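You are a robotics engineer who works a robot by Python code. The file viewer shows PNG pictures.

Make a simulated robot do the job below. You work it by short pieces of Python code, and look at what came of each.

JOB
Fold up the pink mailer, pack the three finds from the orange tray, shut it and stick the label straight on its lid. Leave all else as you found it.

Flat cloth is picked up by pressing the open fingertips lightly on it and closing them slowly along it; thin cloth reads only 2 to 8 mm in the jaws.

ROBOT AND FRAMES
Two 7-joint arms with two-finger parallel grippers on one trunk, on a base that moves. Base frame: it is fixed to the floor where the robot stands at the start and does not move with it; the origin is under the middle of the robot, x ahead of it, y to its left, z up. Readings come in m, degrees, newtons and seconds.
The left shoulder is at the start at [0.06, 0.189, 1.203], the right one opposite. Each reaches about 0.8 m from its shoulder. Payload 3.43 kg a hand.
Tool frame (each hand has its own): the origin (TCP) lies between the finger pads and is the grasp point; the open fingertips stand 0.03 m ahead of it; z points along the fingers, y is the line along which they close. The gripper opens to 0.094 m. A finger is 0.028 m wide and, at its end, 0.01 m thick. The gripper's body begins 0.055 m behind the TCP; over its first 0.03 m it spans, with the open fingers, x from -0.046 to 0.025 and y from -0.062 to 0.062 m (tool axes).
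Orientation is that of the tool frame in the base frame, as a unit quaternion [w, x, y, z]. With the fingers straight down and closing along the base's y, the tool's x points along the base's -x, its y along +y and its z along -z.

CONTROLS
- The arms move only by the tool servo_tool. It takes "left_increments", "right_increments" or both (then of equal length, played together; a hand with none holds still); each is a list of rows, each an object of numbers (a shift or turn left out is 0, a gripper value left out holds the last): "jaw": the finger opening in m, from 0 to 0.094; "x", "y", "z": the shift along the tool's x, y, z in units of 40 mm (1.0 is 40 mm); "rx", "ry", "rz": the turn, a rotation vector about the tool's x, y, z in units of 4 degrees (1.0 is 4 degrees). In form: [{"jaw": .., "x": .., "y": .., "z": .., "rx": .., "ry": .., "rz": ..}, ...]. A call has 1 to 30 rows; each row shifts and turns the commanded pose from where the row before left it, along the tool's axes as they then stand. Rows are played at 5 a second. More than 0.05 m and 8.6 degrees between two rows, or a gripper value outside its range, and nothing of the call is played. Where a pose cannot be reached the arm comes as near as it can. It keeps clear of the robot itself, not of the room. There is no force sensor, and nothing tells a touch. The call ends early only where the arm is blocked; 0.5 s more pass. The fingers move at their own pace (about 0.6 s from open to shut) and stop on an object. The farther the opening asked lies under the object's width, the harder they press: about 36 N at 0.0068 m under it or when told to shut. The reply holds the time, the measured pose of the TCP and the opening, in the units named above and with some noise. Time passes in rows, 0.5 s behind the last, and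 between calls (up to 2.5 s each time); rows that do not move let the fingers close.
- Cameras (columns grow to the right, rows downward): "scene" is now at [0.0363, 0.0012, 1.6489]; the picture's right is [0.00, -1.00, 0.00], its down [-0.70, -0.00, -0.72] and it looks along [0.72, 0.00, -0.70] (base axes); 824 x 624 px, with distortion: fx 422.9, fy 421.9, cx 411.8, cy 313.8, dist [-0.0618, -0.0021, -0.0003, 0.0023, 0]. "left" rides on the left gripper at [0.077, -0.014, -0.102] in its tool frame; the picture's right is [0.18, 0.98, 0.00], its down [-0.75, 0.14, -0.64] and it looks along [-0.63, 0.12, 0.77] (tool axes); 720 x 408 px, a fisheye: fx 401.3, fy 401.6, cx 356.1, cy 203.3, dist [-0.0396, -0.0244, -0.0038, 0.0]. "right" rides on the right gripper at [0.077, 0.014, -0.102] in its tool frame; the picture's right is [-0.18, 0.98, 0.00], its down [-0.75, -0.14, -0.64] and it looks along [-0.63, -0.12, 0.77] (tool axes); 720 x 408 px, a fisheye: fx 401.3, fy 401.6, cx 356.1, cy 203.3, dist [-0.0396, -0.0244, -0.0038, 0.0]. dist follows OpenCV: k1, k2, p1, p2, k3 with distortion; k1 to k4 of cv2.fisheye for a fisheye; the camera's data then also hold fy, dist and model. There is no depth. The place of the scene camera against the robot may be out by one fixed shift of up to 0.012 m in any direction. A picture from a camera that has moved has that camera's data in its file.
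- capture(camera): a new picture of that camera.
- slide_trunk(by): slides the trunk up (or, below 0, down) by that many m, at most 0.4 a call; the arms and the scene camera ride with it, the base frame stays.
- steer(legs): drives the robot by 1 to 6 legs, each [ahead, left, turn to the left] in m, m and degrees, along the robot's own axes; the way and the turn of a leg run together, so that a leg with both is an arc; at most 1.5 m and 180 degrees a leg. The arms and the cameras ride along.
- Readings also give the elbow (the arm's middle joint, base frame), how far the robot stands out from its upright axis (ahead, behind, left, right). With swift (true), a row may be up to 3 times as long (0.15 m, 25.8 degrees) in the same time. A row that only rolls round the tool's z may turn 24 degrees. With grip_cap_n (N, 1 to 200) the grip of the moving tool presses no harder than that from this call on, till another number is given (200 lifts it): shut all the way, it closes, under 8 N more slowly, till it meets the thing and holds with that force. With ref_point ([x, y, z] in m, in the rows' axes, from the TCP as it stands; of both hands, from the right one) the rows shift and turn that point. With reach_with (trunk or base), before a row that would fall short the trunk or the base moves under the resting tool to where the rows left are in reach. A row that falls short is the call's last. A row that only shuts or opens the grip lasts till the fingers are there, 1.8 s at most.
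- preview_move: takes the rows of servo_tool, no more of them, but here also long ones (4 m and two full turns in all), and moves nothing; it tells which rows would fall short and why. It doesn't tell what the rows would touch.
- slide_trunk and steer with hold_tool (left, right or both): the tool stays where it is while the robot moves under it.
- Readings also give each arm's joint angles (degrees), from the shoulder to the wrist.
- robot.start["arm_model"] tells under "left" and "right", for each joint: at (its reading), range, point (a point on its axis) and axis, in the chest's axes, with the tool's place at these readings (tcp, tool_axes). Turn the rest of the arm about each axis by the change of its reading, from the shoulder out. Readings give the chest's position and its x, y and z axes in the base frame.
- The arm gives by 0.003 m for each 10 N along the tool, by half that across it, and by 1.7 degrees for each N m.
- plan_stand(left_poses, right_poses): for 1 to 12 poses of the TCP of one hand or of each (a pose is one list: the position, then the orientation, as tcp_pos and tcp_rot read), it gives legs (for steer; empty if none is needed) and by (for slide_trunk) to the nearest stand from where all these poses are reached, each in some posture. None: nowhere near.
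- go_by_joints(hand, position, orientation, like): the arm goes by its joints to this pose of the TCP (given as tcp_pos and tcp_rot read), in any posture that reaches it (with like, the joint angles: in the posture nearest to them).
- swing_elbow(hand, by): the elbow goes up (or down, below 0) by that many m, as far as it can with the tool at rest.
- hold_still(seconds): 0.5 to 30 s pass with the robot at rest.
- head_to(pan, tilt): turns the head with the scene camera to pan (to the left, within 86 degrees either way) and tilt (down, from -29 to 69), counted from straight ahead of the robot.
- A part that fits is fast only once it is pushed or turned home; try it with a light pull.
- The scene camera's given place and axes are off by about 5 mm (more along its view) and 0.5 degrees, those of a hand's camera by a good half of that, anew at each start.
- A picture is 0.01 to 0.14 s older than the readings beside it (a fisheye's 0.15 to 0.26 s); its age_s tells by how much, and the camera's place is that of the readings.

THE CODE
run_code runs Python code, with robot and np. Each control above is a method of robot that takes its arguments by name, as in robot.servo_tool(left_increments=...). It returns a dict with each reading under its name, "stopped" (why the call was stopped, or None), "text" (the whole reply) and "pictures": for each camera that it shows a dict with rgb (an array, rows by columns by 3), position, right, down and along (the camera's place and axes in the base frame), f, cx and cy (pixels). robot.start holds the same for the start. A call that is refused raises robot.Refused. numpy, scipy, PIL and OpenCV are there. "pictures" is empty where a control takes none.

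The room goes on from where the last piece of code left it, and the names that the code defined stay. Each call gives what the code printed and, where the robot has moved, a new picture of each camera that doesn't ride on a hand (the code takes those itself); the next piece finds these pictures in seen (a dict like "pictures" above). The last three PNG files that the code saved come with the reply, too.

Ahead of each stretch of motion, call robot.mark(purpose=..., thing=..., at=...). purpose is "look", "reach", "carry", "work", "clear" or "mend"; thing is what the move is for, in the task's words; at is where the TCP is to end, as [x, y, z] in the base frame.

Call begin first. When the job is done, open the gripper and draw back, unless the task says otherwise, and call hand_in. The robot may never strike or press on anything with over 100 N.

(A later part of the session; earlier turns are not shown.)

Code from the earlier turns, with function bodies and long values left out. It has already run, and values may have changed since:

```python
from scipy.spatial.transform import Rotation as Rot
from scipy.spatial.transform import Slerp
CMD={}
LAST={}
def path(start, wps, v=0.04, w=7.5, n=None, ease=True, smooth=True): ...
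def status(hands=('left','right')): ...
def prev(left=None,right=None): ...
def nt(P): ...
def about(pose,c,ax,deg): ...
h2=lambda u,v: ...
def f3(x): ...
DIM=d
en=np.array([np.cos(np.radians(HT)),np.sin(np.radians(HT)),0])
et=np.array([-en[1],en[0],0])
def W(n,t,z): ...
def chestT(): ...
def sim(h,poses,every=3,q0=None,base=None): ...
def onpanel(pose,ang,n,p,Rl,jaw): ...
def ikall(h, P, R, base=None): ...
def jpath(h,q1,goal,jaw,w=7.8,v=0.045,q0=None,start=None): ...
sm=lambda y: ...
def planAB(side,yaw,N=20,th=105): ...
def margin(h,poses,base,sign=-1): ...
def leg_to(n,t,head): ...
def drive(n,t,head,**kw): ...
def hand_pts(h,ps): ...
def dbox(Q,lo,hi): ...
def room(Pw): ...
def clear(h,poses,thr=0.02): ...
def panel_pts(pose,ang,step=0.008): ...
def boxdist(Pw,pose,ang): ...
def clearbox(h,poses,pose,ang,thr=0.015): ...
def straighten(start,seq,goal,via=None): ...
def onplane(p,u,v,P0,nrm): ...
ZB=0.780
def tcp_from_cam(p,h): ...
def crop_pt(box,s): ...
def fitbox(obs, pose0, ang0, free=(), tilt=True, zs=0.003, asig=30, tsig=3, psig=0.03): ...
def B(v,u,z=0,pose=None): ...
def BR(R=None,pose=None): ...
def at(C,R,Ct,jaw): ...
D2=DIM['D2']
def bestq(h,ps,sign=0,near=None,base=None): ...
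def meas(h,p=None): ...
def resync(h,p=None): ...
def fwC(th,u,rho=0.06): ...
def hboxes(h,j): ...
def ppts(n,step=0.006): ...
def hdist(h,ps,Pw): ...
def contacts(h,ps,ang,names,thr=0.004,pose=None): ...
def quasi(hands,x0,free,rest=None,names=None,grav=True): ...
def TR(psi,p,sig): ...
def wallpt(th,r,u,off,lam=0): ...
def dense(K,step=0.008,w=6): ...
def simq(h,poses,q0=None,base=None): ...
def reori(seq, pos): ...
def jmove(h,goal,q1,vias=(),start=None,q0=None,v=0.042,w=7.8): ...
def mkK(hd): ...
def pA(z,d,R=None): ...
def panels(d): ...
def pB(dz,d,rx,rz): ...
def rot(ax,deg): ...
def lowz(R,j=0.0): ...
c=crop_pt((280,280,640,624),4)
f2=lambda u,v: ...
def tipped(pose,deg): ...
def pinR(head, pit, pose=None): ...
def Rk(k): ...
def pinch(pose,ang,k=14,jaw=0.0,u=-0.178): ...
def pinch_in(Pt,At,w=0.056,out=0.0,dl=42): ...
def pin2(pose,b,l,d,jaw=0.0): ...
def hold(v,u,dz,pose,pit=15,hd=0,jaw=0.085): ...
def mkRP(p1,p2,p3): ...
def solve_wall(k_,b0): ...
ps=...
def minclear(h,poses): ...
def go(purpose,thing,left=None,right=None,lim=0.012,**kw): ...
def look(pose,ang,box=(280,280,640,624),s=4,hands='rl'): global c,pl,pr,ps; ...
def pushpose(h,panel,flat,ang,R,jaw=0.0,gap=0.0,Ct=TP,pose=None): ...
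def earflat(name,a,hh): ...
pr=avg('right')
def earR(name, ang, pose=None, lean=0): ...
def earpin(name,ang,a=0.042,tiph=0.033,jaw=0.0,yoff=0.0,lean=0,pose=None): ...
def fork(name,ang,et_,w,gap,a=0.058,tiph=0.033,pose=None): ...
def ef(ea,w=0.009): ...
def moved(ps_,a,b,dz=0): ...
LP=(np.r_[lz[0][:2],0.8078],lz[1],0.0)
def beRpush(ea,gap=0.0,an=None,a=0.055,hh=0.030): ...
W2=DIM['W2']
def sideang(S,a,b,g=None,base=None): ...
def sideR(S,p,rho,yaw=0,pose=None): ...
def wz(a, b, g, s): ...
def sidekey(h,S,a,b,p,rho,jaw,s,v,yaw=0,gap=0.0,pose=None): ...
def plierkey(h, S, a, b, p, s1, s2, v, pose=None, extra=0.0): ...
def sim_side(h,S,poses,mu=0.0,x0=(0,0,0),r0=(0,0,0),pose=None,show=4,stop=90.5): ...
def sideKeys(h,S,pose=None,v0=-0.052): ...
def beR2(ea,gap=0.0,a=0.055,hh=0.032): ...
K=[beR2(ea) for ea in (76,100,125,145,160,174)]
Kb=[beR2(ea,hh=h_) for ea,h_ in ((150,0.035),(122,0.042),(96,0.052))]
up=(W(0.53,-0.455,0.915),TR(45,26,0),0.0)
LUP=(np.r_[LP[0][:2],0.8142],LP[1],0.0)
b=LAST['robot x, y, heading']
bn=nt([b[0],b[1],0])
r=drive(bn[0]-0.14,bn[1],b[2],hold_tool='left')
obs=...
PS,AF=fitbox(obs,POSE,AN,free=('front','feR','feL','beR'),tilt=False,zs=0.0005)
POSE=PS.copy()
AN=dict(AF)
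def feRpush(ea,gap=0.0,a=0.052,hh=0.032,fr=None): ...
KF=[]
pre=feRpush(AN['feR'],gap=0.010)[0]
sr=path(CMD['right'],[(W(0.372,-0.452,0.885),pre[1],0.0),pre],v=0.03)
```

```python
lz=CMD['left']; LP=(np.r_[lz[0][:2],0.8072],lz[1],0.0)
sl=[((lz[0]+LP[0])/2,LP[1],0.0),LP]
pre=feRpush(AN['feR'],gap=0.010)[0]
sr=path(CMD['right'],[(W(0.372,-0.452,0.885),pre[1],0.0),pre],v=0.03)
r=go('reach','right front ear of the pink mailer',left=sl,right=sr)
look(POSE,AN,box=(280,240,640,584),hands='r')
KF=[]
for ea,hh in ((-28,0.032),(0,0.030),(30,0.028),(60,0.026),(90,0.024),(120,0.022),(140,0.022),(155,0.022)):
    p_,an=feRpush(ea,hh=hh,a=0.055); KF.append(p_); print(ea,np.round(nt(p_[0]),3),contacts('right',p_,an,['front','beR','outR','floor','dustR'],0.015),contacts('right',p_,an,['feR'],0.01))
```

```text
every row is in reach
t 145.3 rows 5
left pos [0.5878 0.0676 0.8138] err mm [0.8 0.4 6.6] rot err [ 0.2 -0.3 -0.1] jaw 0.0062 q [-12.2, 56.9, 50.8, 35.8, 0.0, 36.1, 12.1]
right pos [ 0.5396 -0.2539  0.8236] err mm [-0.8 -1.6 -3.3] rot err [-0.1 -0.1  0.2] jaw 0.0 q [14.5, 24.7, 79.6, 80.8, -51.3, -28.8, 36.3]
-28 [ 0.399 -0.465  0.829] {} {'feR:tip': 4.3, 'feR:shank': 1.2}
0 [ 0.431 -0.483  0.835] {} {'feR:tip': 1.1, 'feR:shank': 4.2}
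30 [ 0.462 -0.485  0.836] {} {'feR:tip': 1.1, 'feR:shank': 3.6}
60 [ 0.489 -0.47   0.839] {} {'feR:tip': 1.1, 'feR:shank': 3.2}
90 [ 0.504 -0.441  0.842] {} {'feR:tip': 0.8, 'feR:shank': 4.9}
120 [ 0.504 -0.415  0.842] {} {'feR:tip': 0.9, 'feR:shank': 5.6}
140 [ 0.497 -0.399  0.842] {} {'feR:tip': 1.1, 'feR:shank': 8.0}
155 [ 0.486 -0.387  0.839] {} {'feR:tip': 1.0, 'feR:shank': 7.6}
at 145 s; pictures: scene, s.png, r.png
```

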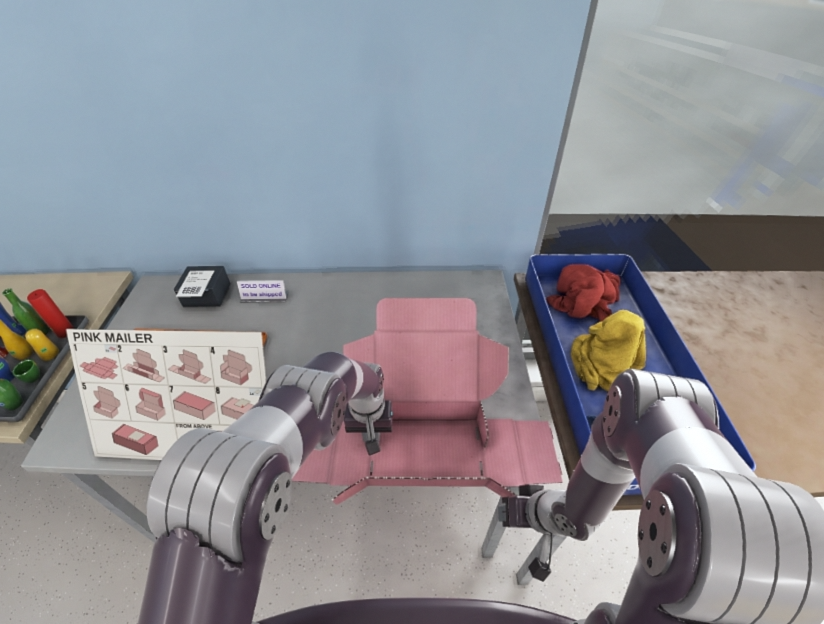

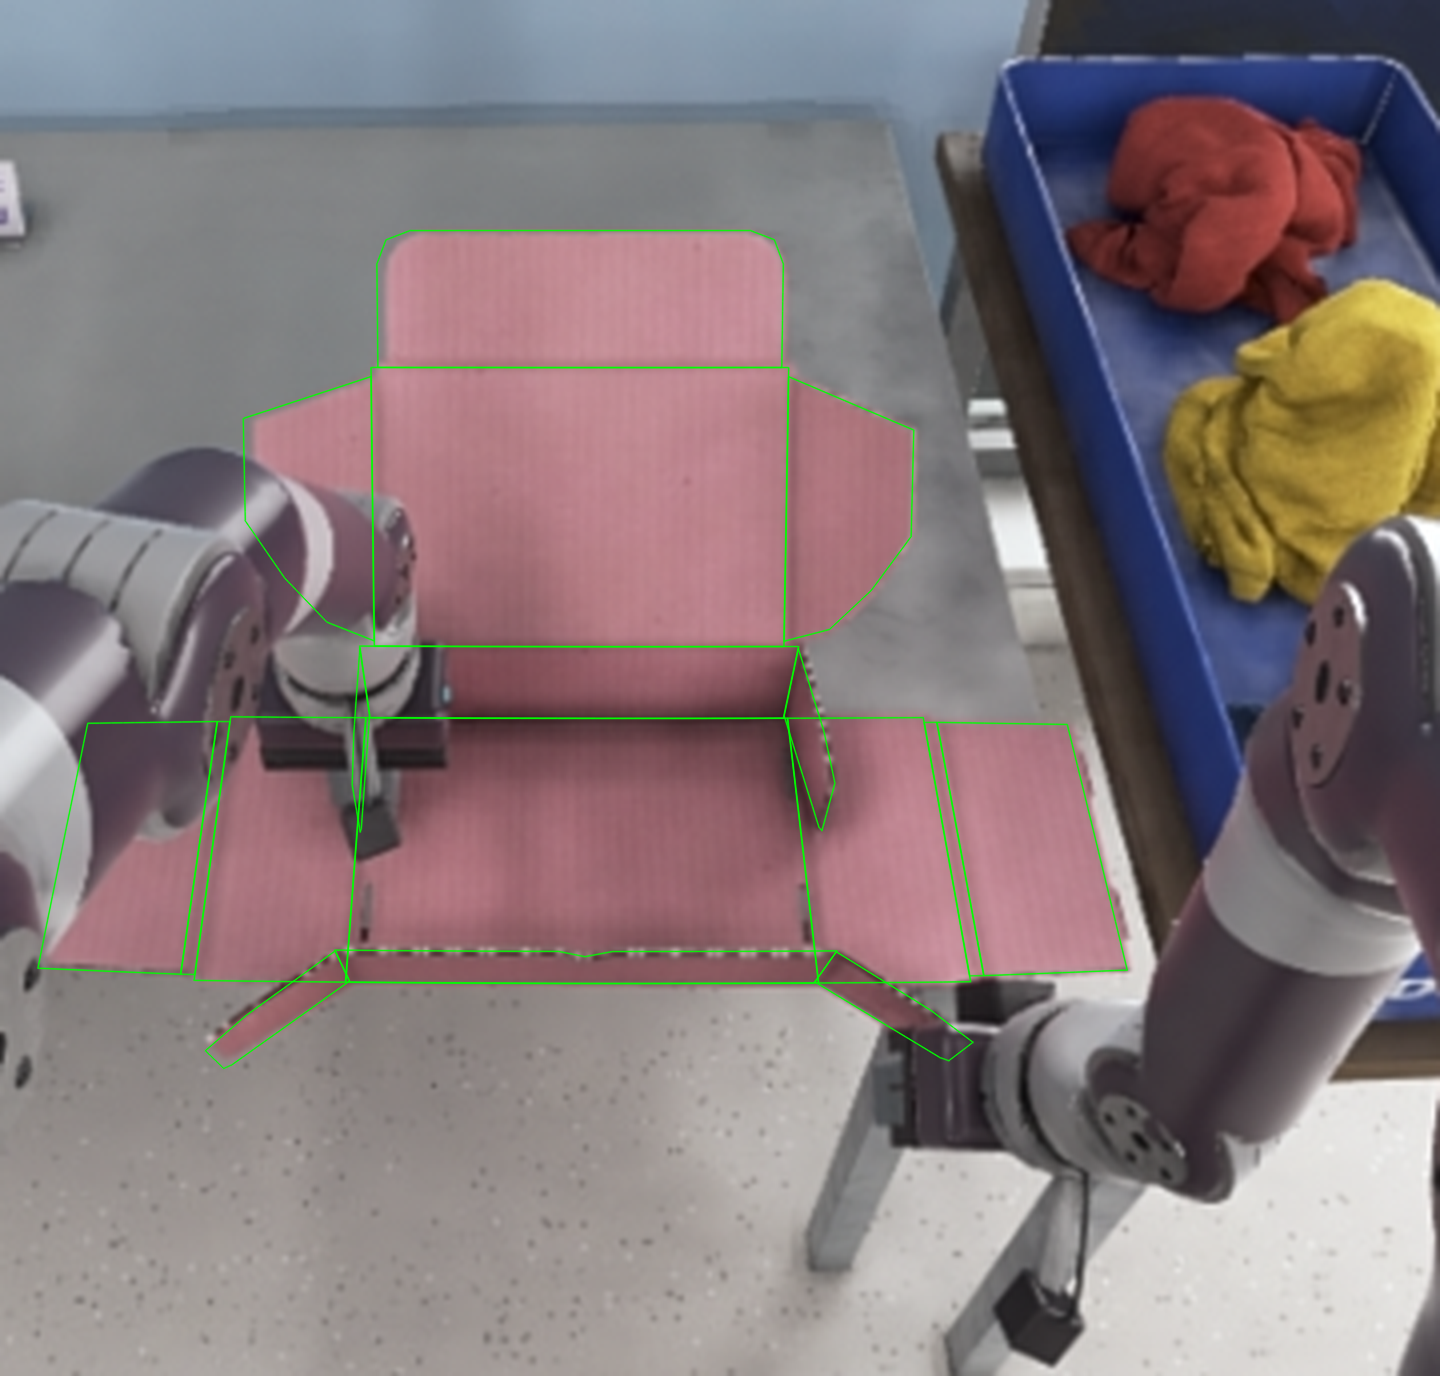

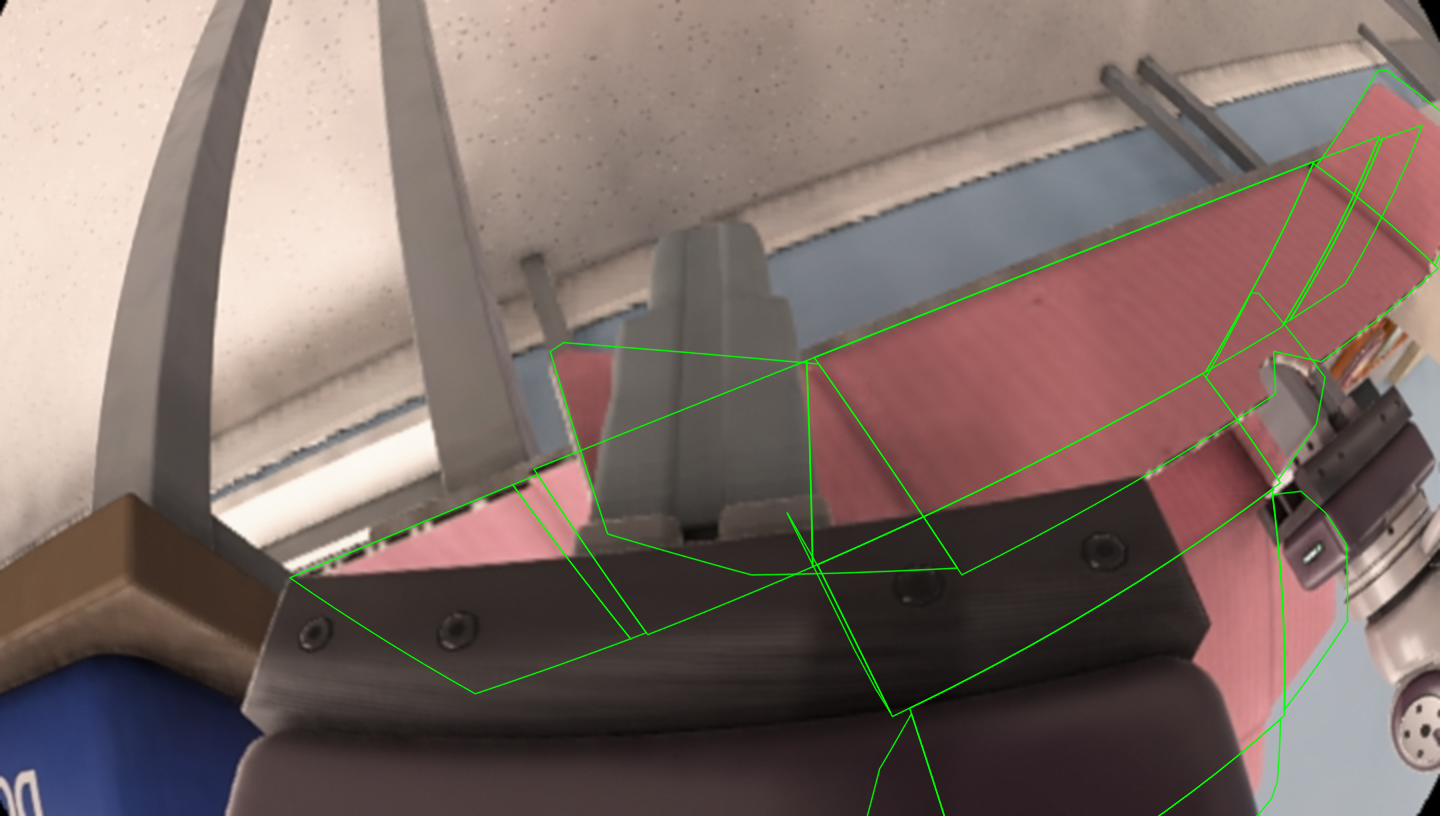

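```python
sr=path(CMD['right'],KF,v=0.02)
Kb=[feRpush(ea,hh=h_,a=0.055,fr=fr)[0] for ea,h_,fr in ((128,0.024,73),(100,0.027,76),(76,0.03,77))]
Kb.append((Kb[-1][0]+W(-0.022,-0.035,0.004),TR(55,28,0),0.0))
sr+=path(sr[-1],Kb,v=0.028)
r=go('work','right front ear of the pink mailer',right=sr)
AN['feR']=73
look(POSE,AN,box=(280,240,640,584),hands='r')
```

```text
every row is in reach
t 149.9 rows 18
right pos [ 0.6333 -0.249   0.8511] err mm [-1.5  1.7 -0.5] rot err [-0.2  0.3 -0.2] jaw 0.0 q [18.8, 41.5, 43.4, 89.8, -83.5, -26.7, 66.8]
at 150 s; pictures: scene, s.png, r.png
```

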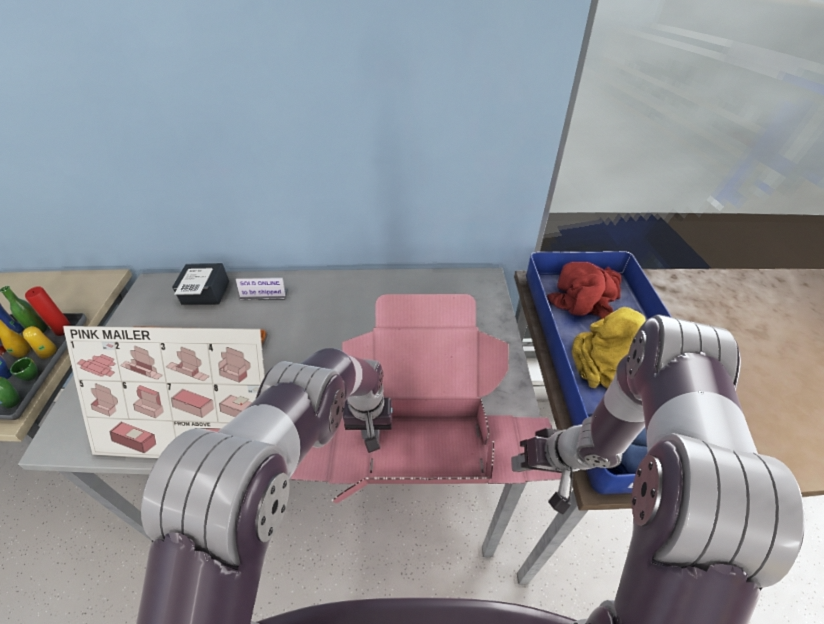

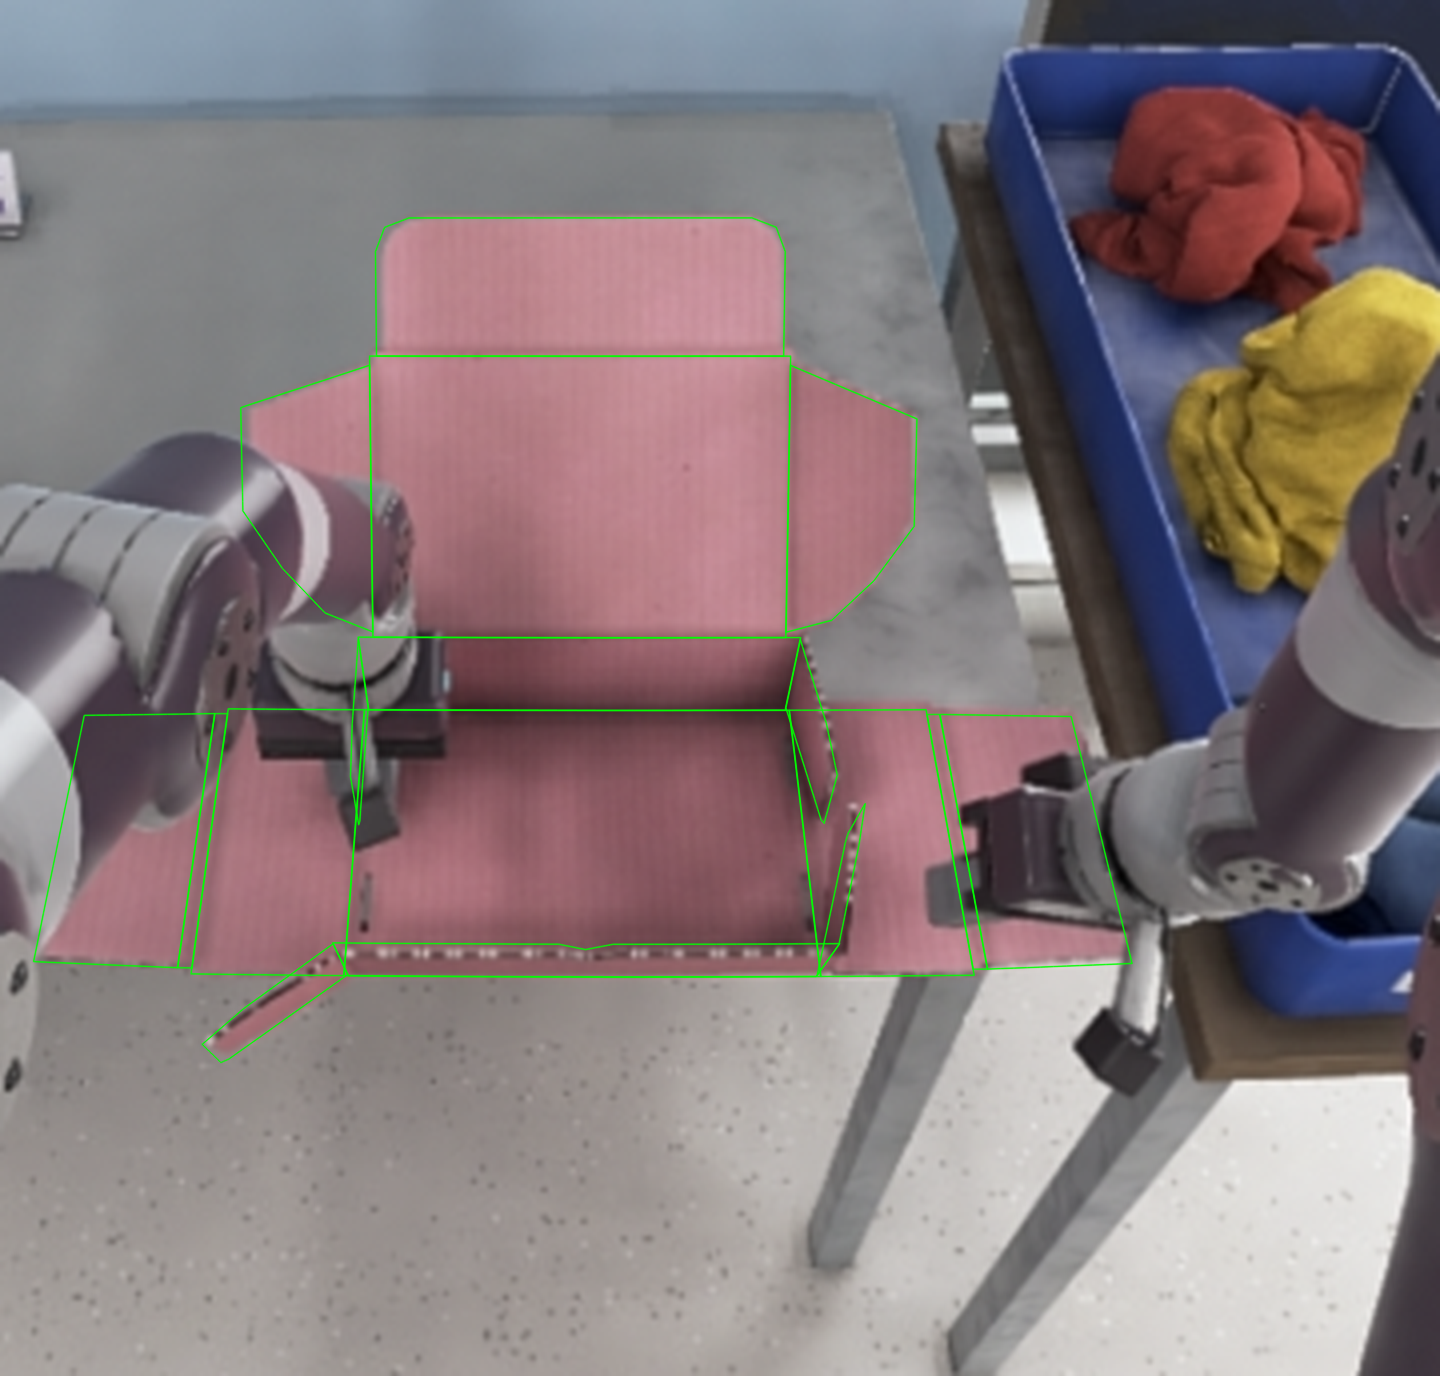

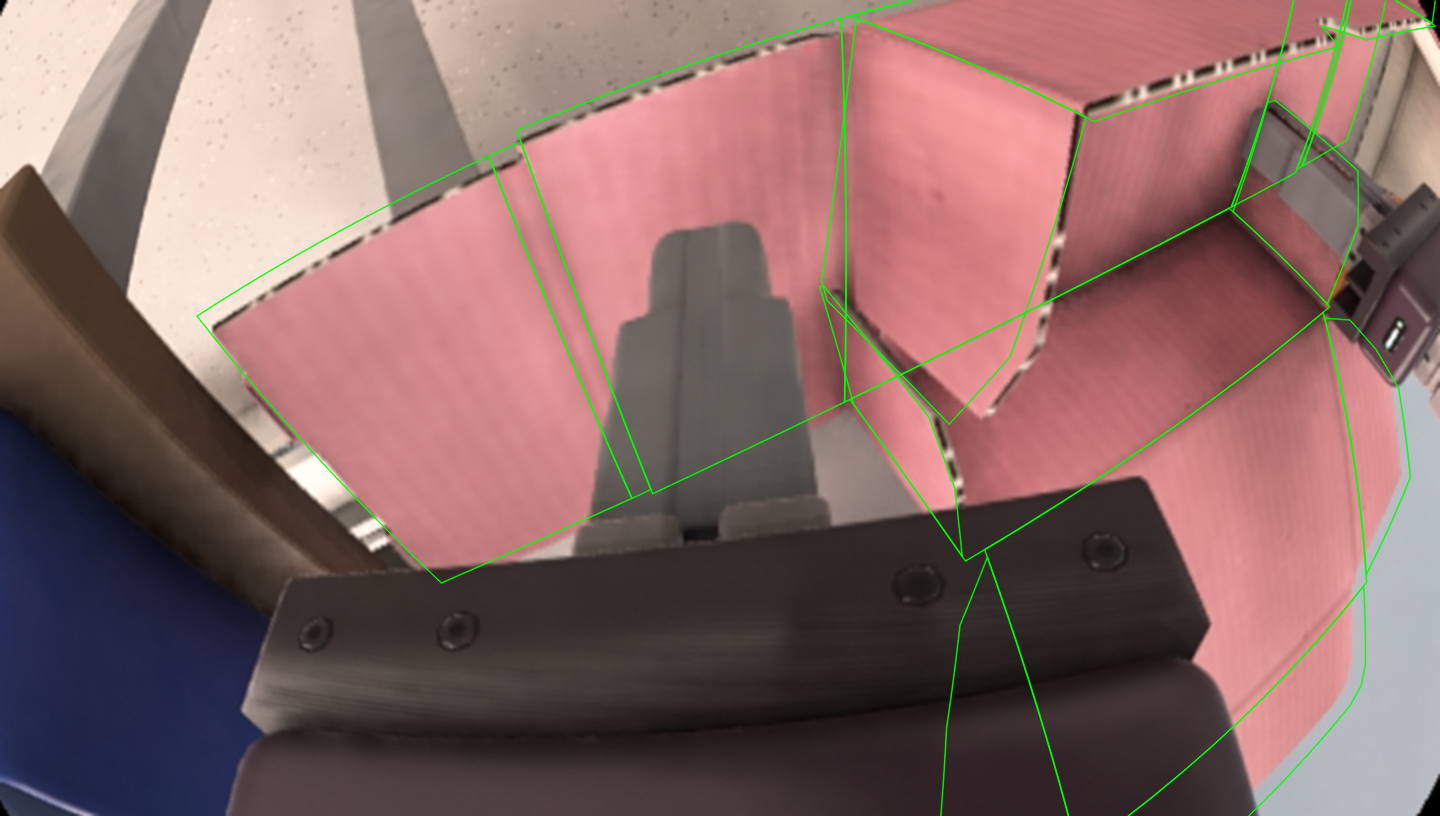

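```python
obs=[(ps,'inR',2,c(1071,712)),(ps,'outR',2,c(927,706)),(ps,'inL',1,c(36,960)),(ps,'outL',1,c(192,973)),(ps,'outR',1,c(973,970)),(ps,'feL',3,c(207,1042)),(ps,'beR',3,c(836,775)),(ps,'feR',3,c(853,803)),(ps,'front',5,c(843,952)),(ps,'front',1,c(333,951)),
 (pr,'inR',1,h2(213,327)),(pr,'outR',1,h2(519,140)),(pr,'feR',3,h2(988,415)),(pr,'feR',5,h2(1082,110))]
PS,AF=fitbox(obs,POSE,AN,free=('front','feR','feL','beR'),tilt=False,zs=0.0005)
POSE=PS.copy(); POSE[2]=ZB; AN=dict(AF)
def sideKeys(h,S,pose=None,v0=-0.059):
    K=[];D=[]
    for a,b,p,rho,jaw,s,v,yaw in [(0,0,68,0,0.004,0.022,v0,-6),(15,3,64,0,0.004,0.024,v0+0.006,-4),(30,7,57,8,0.012,0.028,-0.045,0),(45,11,49,22,0.034,0.034,-0.035,0),(60,15,42,35,0.056,0.040,-0.024,0),(75,20,36,43,0.074,0.046,-0.012,0),(88,28,32,46,0.086,0.050,-0.003,0)]:
        K.append(sidekey(h,S,a,b,p,rho,jaw,s,v,yaw,pose=pose)); D.append((a,b))
    for b,p,s_ in ((38,30,0.047),(45,30,0.048),(55,29,0.049),(65,28,0.05),(75,28,0.05),(82,28,0.051),(87,28,0.052)):
        K.append(plierkey(h,S,90,b,p,s_,s_,0.0,pose=pose,extra=0.002)[0]); D.append((90,b))
    return K,D
KS,DS=sideKeys('right','R')
k0=KS[0]; Pw,nf=hand_pts('right',k0); print('tip fwd n',(Pw[:nf]@en).max(),'front edge',nt(B(-0.0757,-0.235)))
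pre=(k0[0]+[0,0,-0.010],k0[1],0.002)
pre2=(pre[0]-0.045*k0[1][:,2]+[0,0,-0.022],k0[1],0.002)
w1=(W(0.405,-0.50,0.835),Slerp([0,1],Rot.from_matrix([CMD['right'][1],k0[1]]))(0.45).as_matrix(),0.0)
sr=path(CMD['right'],[w1,pre2],v=0.035)
sr2=path(pre2,[pre],v=0.02)
for p_ in sr+sr2: print(np.round(nt(p_[0]),3),contacts('right',p_,AN,['feR','front','outR','inR'],0.012),{k:round(v,3) for k,v in minclear('right',[p_]).items() if v<0.025})
Q,wv=simq('right',sr+sr2+path(pre,KS,v=0.02)); print(wv,np.round(Q[::3]))
prev(right=sr+sr2+path(pre,KS,v=0.02))
```

```text
[[-0.9, -0.3], [-1.0, -0.3], [-0.7, 0.6], [-0.3, 0.2], [-0.0, -0.2], [-1.8, 0.7], [-0.2, -1.1], [-1.5, -1.1], [-0.8, -1.4], [-0.1, -0.5], [-4.5, -0.9], [0.2, 0.3], [0.0, 1.5], [-0.4, -0.4]]
nt [ 0.5419 -0.2972  0.7798] skew -0.3 tilt [-0. -0.] {'front': (75.0, 0.3), 'feR': (80.0, 0.4), 'feL': (-33.4, 1.4), 'beR': (79.9, 1.2)}
tip fwd n 0.48728602148804934 front edge [ 0.4648 -0.5318  0.78  ]
[ 0.459 -0.491  0.851] {} {}
[ 0.434 -0.492  0.848] {} {}
[ 0.415 -0.495  0.842] {} {}
[ 0.405 -0.5    0.835] {} {}
[ 0.403 -0.506  0.825] {} {}
[ 0.401 -0.512  0.809] {} {}
[ 0.403 -0.518  0.788] {} {}
[ 0.408 -0.525  0.764] {} {}
[ 0.412 -0.528  0.753] {} {}
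[ 0.419 -0.529  0.754] {} {}
[ 0.433 -0.53   0.755] {} {('table', 'finger'): 0.024}
[ 0.447 -0.532  0.757] {} {('table', 'finger'): 0.011, ('nb', 'body'): 0.021}
[ 0.453 -0.532  0.758] {'inR:tip': 10.5, 'inR:shank': 10.3} {('table', 'finger'): 0.004, ('nb', 'body'): 0.019}
0.08341148764717193 [[ 20.  35.  53.  88. -72. -28.  54.]
 [ 24.  20.  89.  80. -33. -49.  10.]
 [ 24.  48.  92.  60. -20. -78.  -4.]
 [ 21.  69.  87.  42. -14. -85.  -5.]
 [ 18.  67.  84.  42. -11. -81.  -3.]
 [ 23.  47.  87.  56. -20. -72.  -2.]
 [ 29.  29.  80.  73. -40. -56.  17.]
 [ 29.  29.  66.  81. -63. -50.  50.]
 [ 21.  36.  59.  79. -72. -51.  68.]
 [ 16.  48.  53.  70. -75. -54.  78.]
 [  6.  38.  59.  72. -59. -33.  64.]
 [ -5.  25.  82.  53. -22.  -9.  29.]]
every row is in reach
at 150 s; pictures: scene
```

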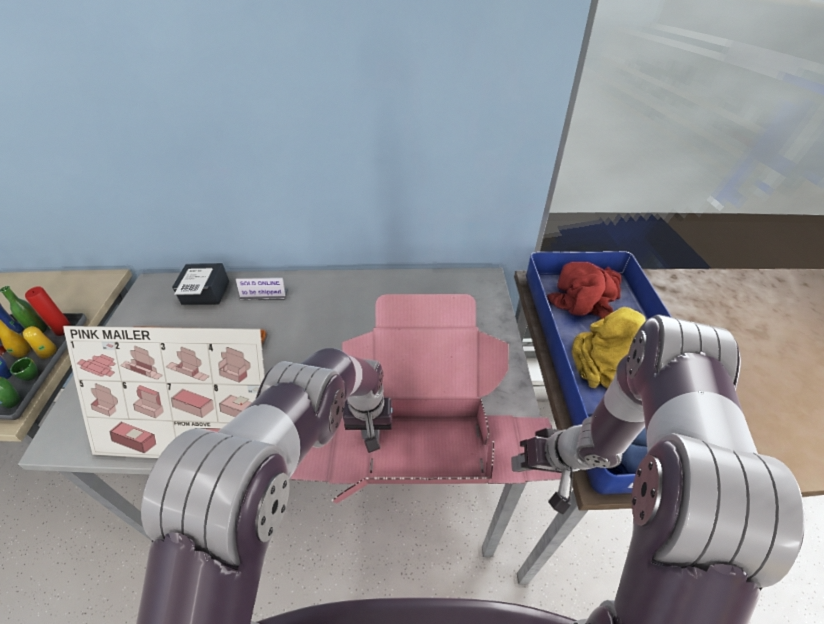

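```python
KS,DS=sideKeys('right','R',v0=-0.063)
k0=KS[0]
pre=(k0[0]+[0,0,-0.008],k0[1],0.002)
pre2=(pre[0]-0.035*k0[1][:,2]+[0,0,-0.018],k0[1],0.002)
sr=path(CMD['right'],[w1,pre2],v=0.035)
Lb=(np.r_[LP[0][:2],0.8118],LP[1],0.0)
LL=about(Lb,B(D2,0.121,0),BR()[:,1],6)
sl=[Lb,about(Lb,B(D2,0.121,0),BR()[:,1],3),LL]
r=go('reach','right side wall of the pink mailer',left=sl,right=sr)
AN['back']=85.5
look(POSE,AN,box=(280,240,640,584),hands='rl')
```

```text
every row is in reach
t 152.3 rows 9
left pos [0.5918 0.0676 0.8197] err mm [ 1.5 -1.1  1.8] rot err [-0.   0.1  0. ] jaw 0.0062 q [-11.6, 60.1, 44.6, 34.1, 1.7, 47.0, 10.4]
right pos [ 0.5976 -0.3121  0.7563] err mm [-0.3 -2.2 -0.5] rot err [ 0.1 -0.  -0.1] jaw 0.0018 q [22.6, 66.7, 91.2, 39.3, -15.2, -84.8, -4.8]
at 152 s; pictures: scene, s.png, r.png, l.png
```

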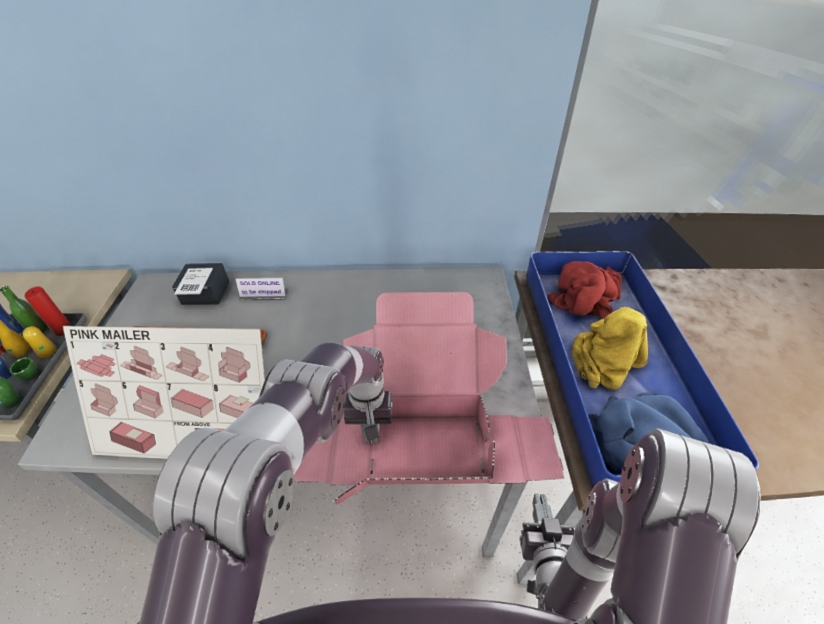

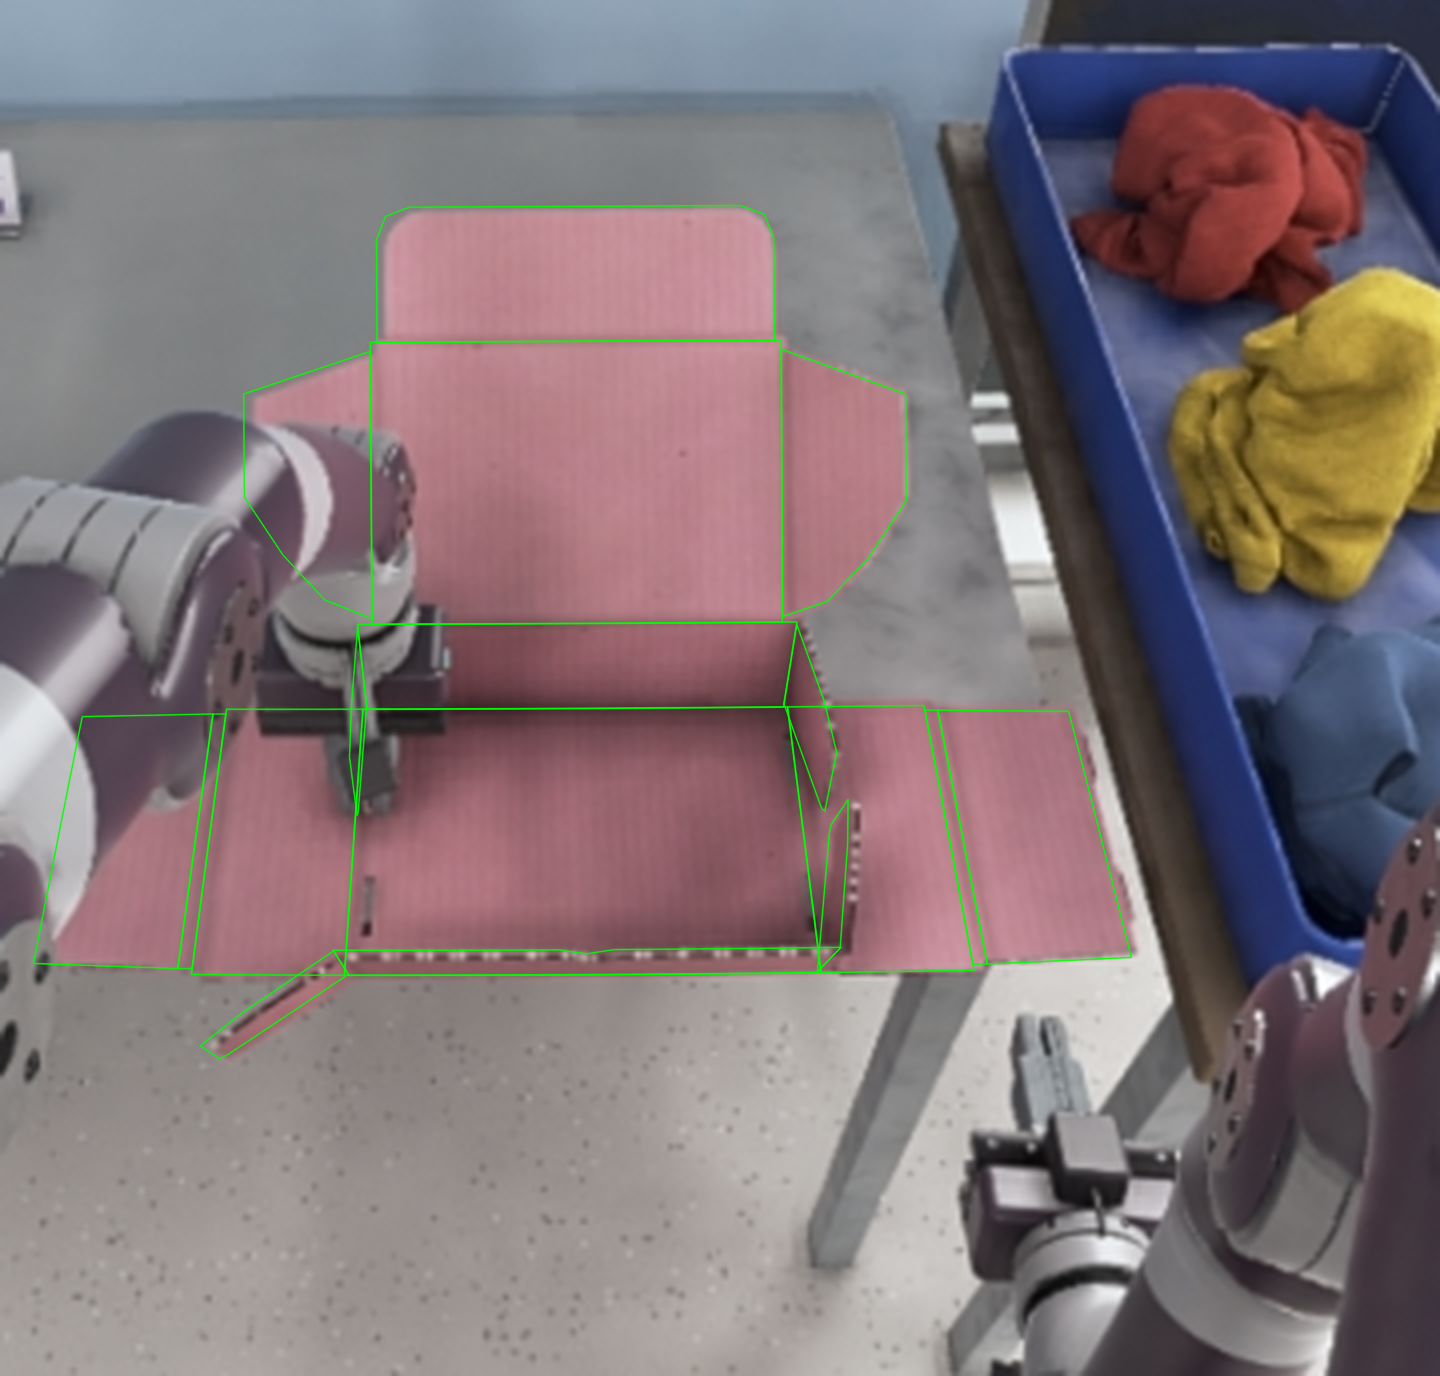

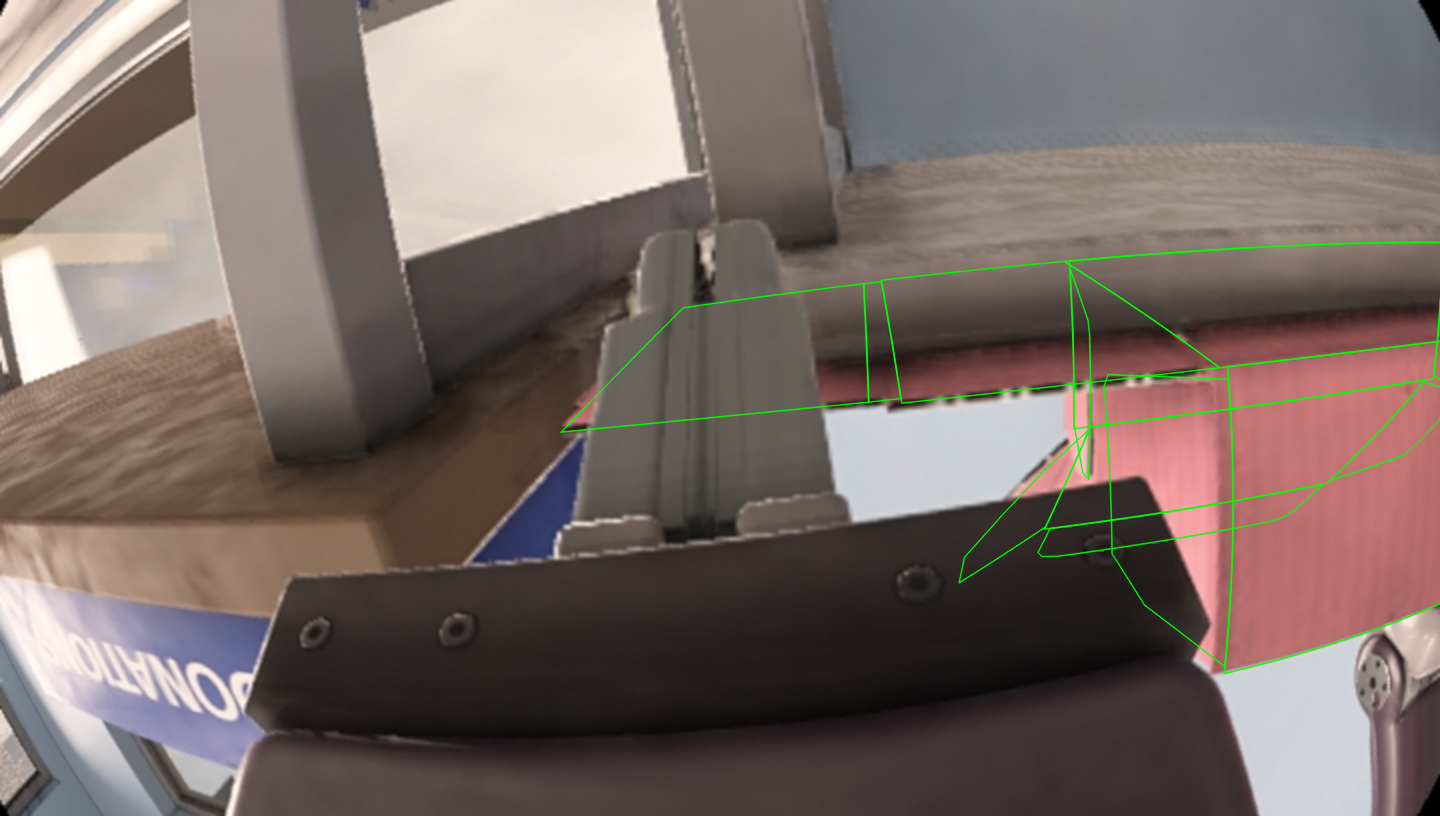

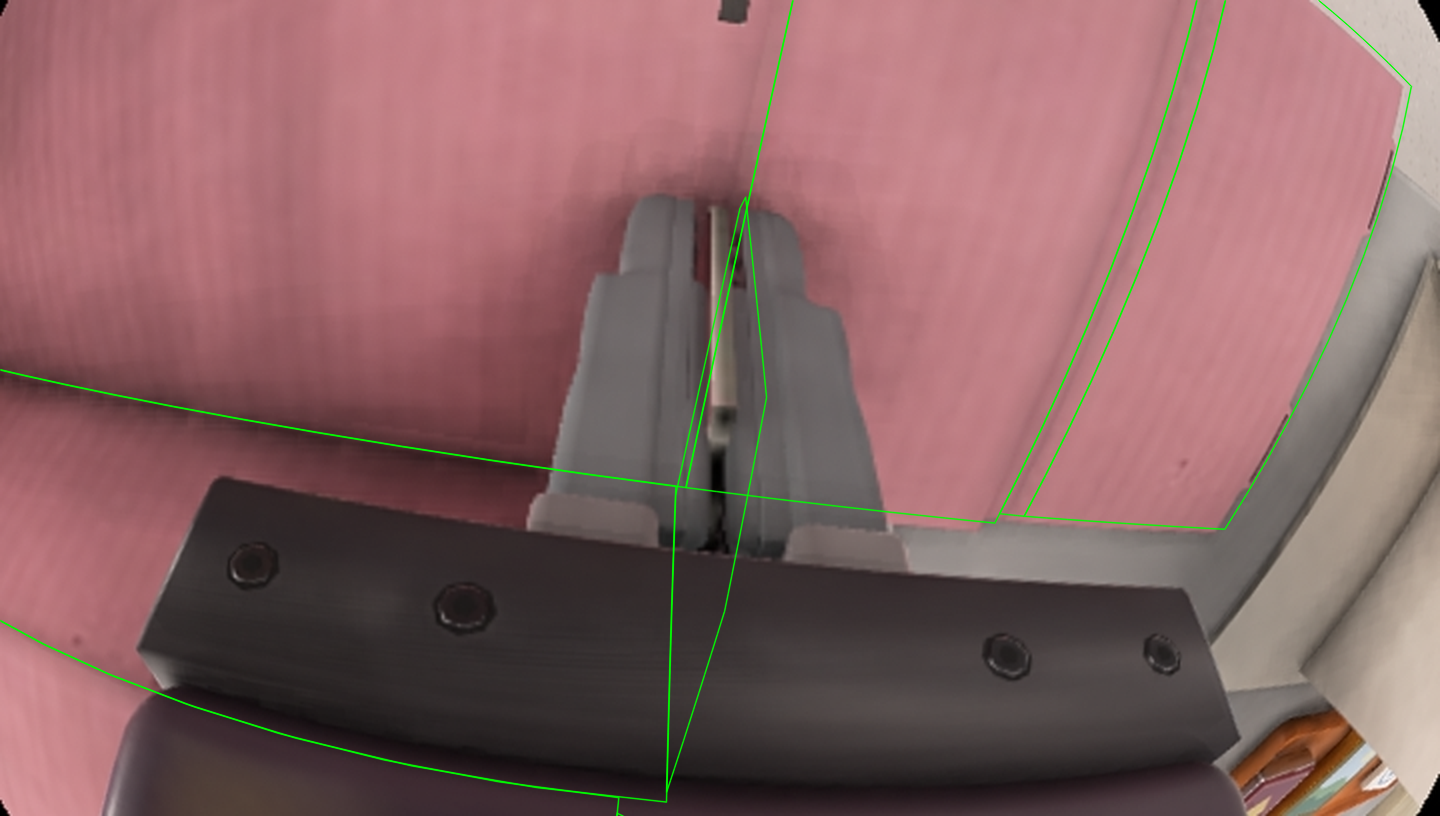

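```python
POSE[:3]=POSE[:3]-0.0015*et
KS,DS=sideKeys('right','R',v0=-0.063)
k0=KS[0]; pre=(k0[0]+[0,0,-0.006],k0[1],0.002)
k0b=(k0[0]+[0,0,0.008]+0.001*en,k0[1],0.004)
sr=path(CMD['right'],[pre],v=0.02)+path(pre,[k0b]+KS[1:4],v=0.02,w=6)
print(len(sr),{k:round(v,3) for k,v in minclear('right',sr).items() if v<0.025})
r=go('work','right side wall of the pink mailer',right=sr)
look(POSE,sideang('R',45,11),box=(280,240,640,584),hands='r')
```

```text
11 {('table', 'finger'): 0.008, ('nb', 'body'): 0.017}
every row is in reach
t 155.2 rows 11
right pos [ 0.659  -0.287   0.8786] err mm [-1.5  1.3 -0.4] rot err [-0.1  0.2  0.1] jaw 0.0338 q [29.4, 28.3, 72.0, 82.0, -46.0, -54.0, 26.1]
at 155 s; pictures: scene, s.png, r.png
```

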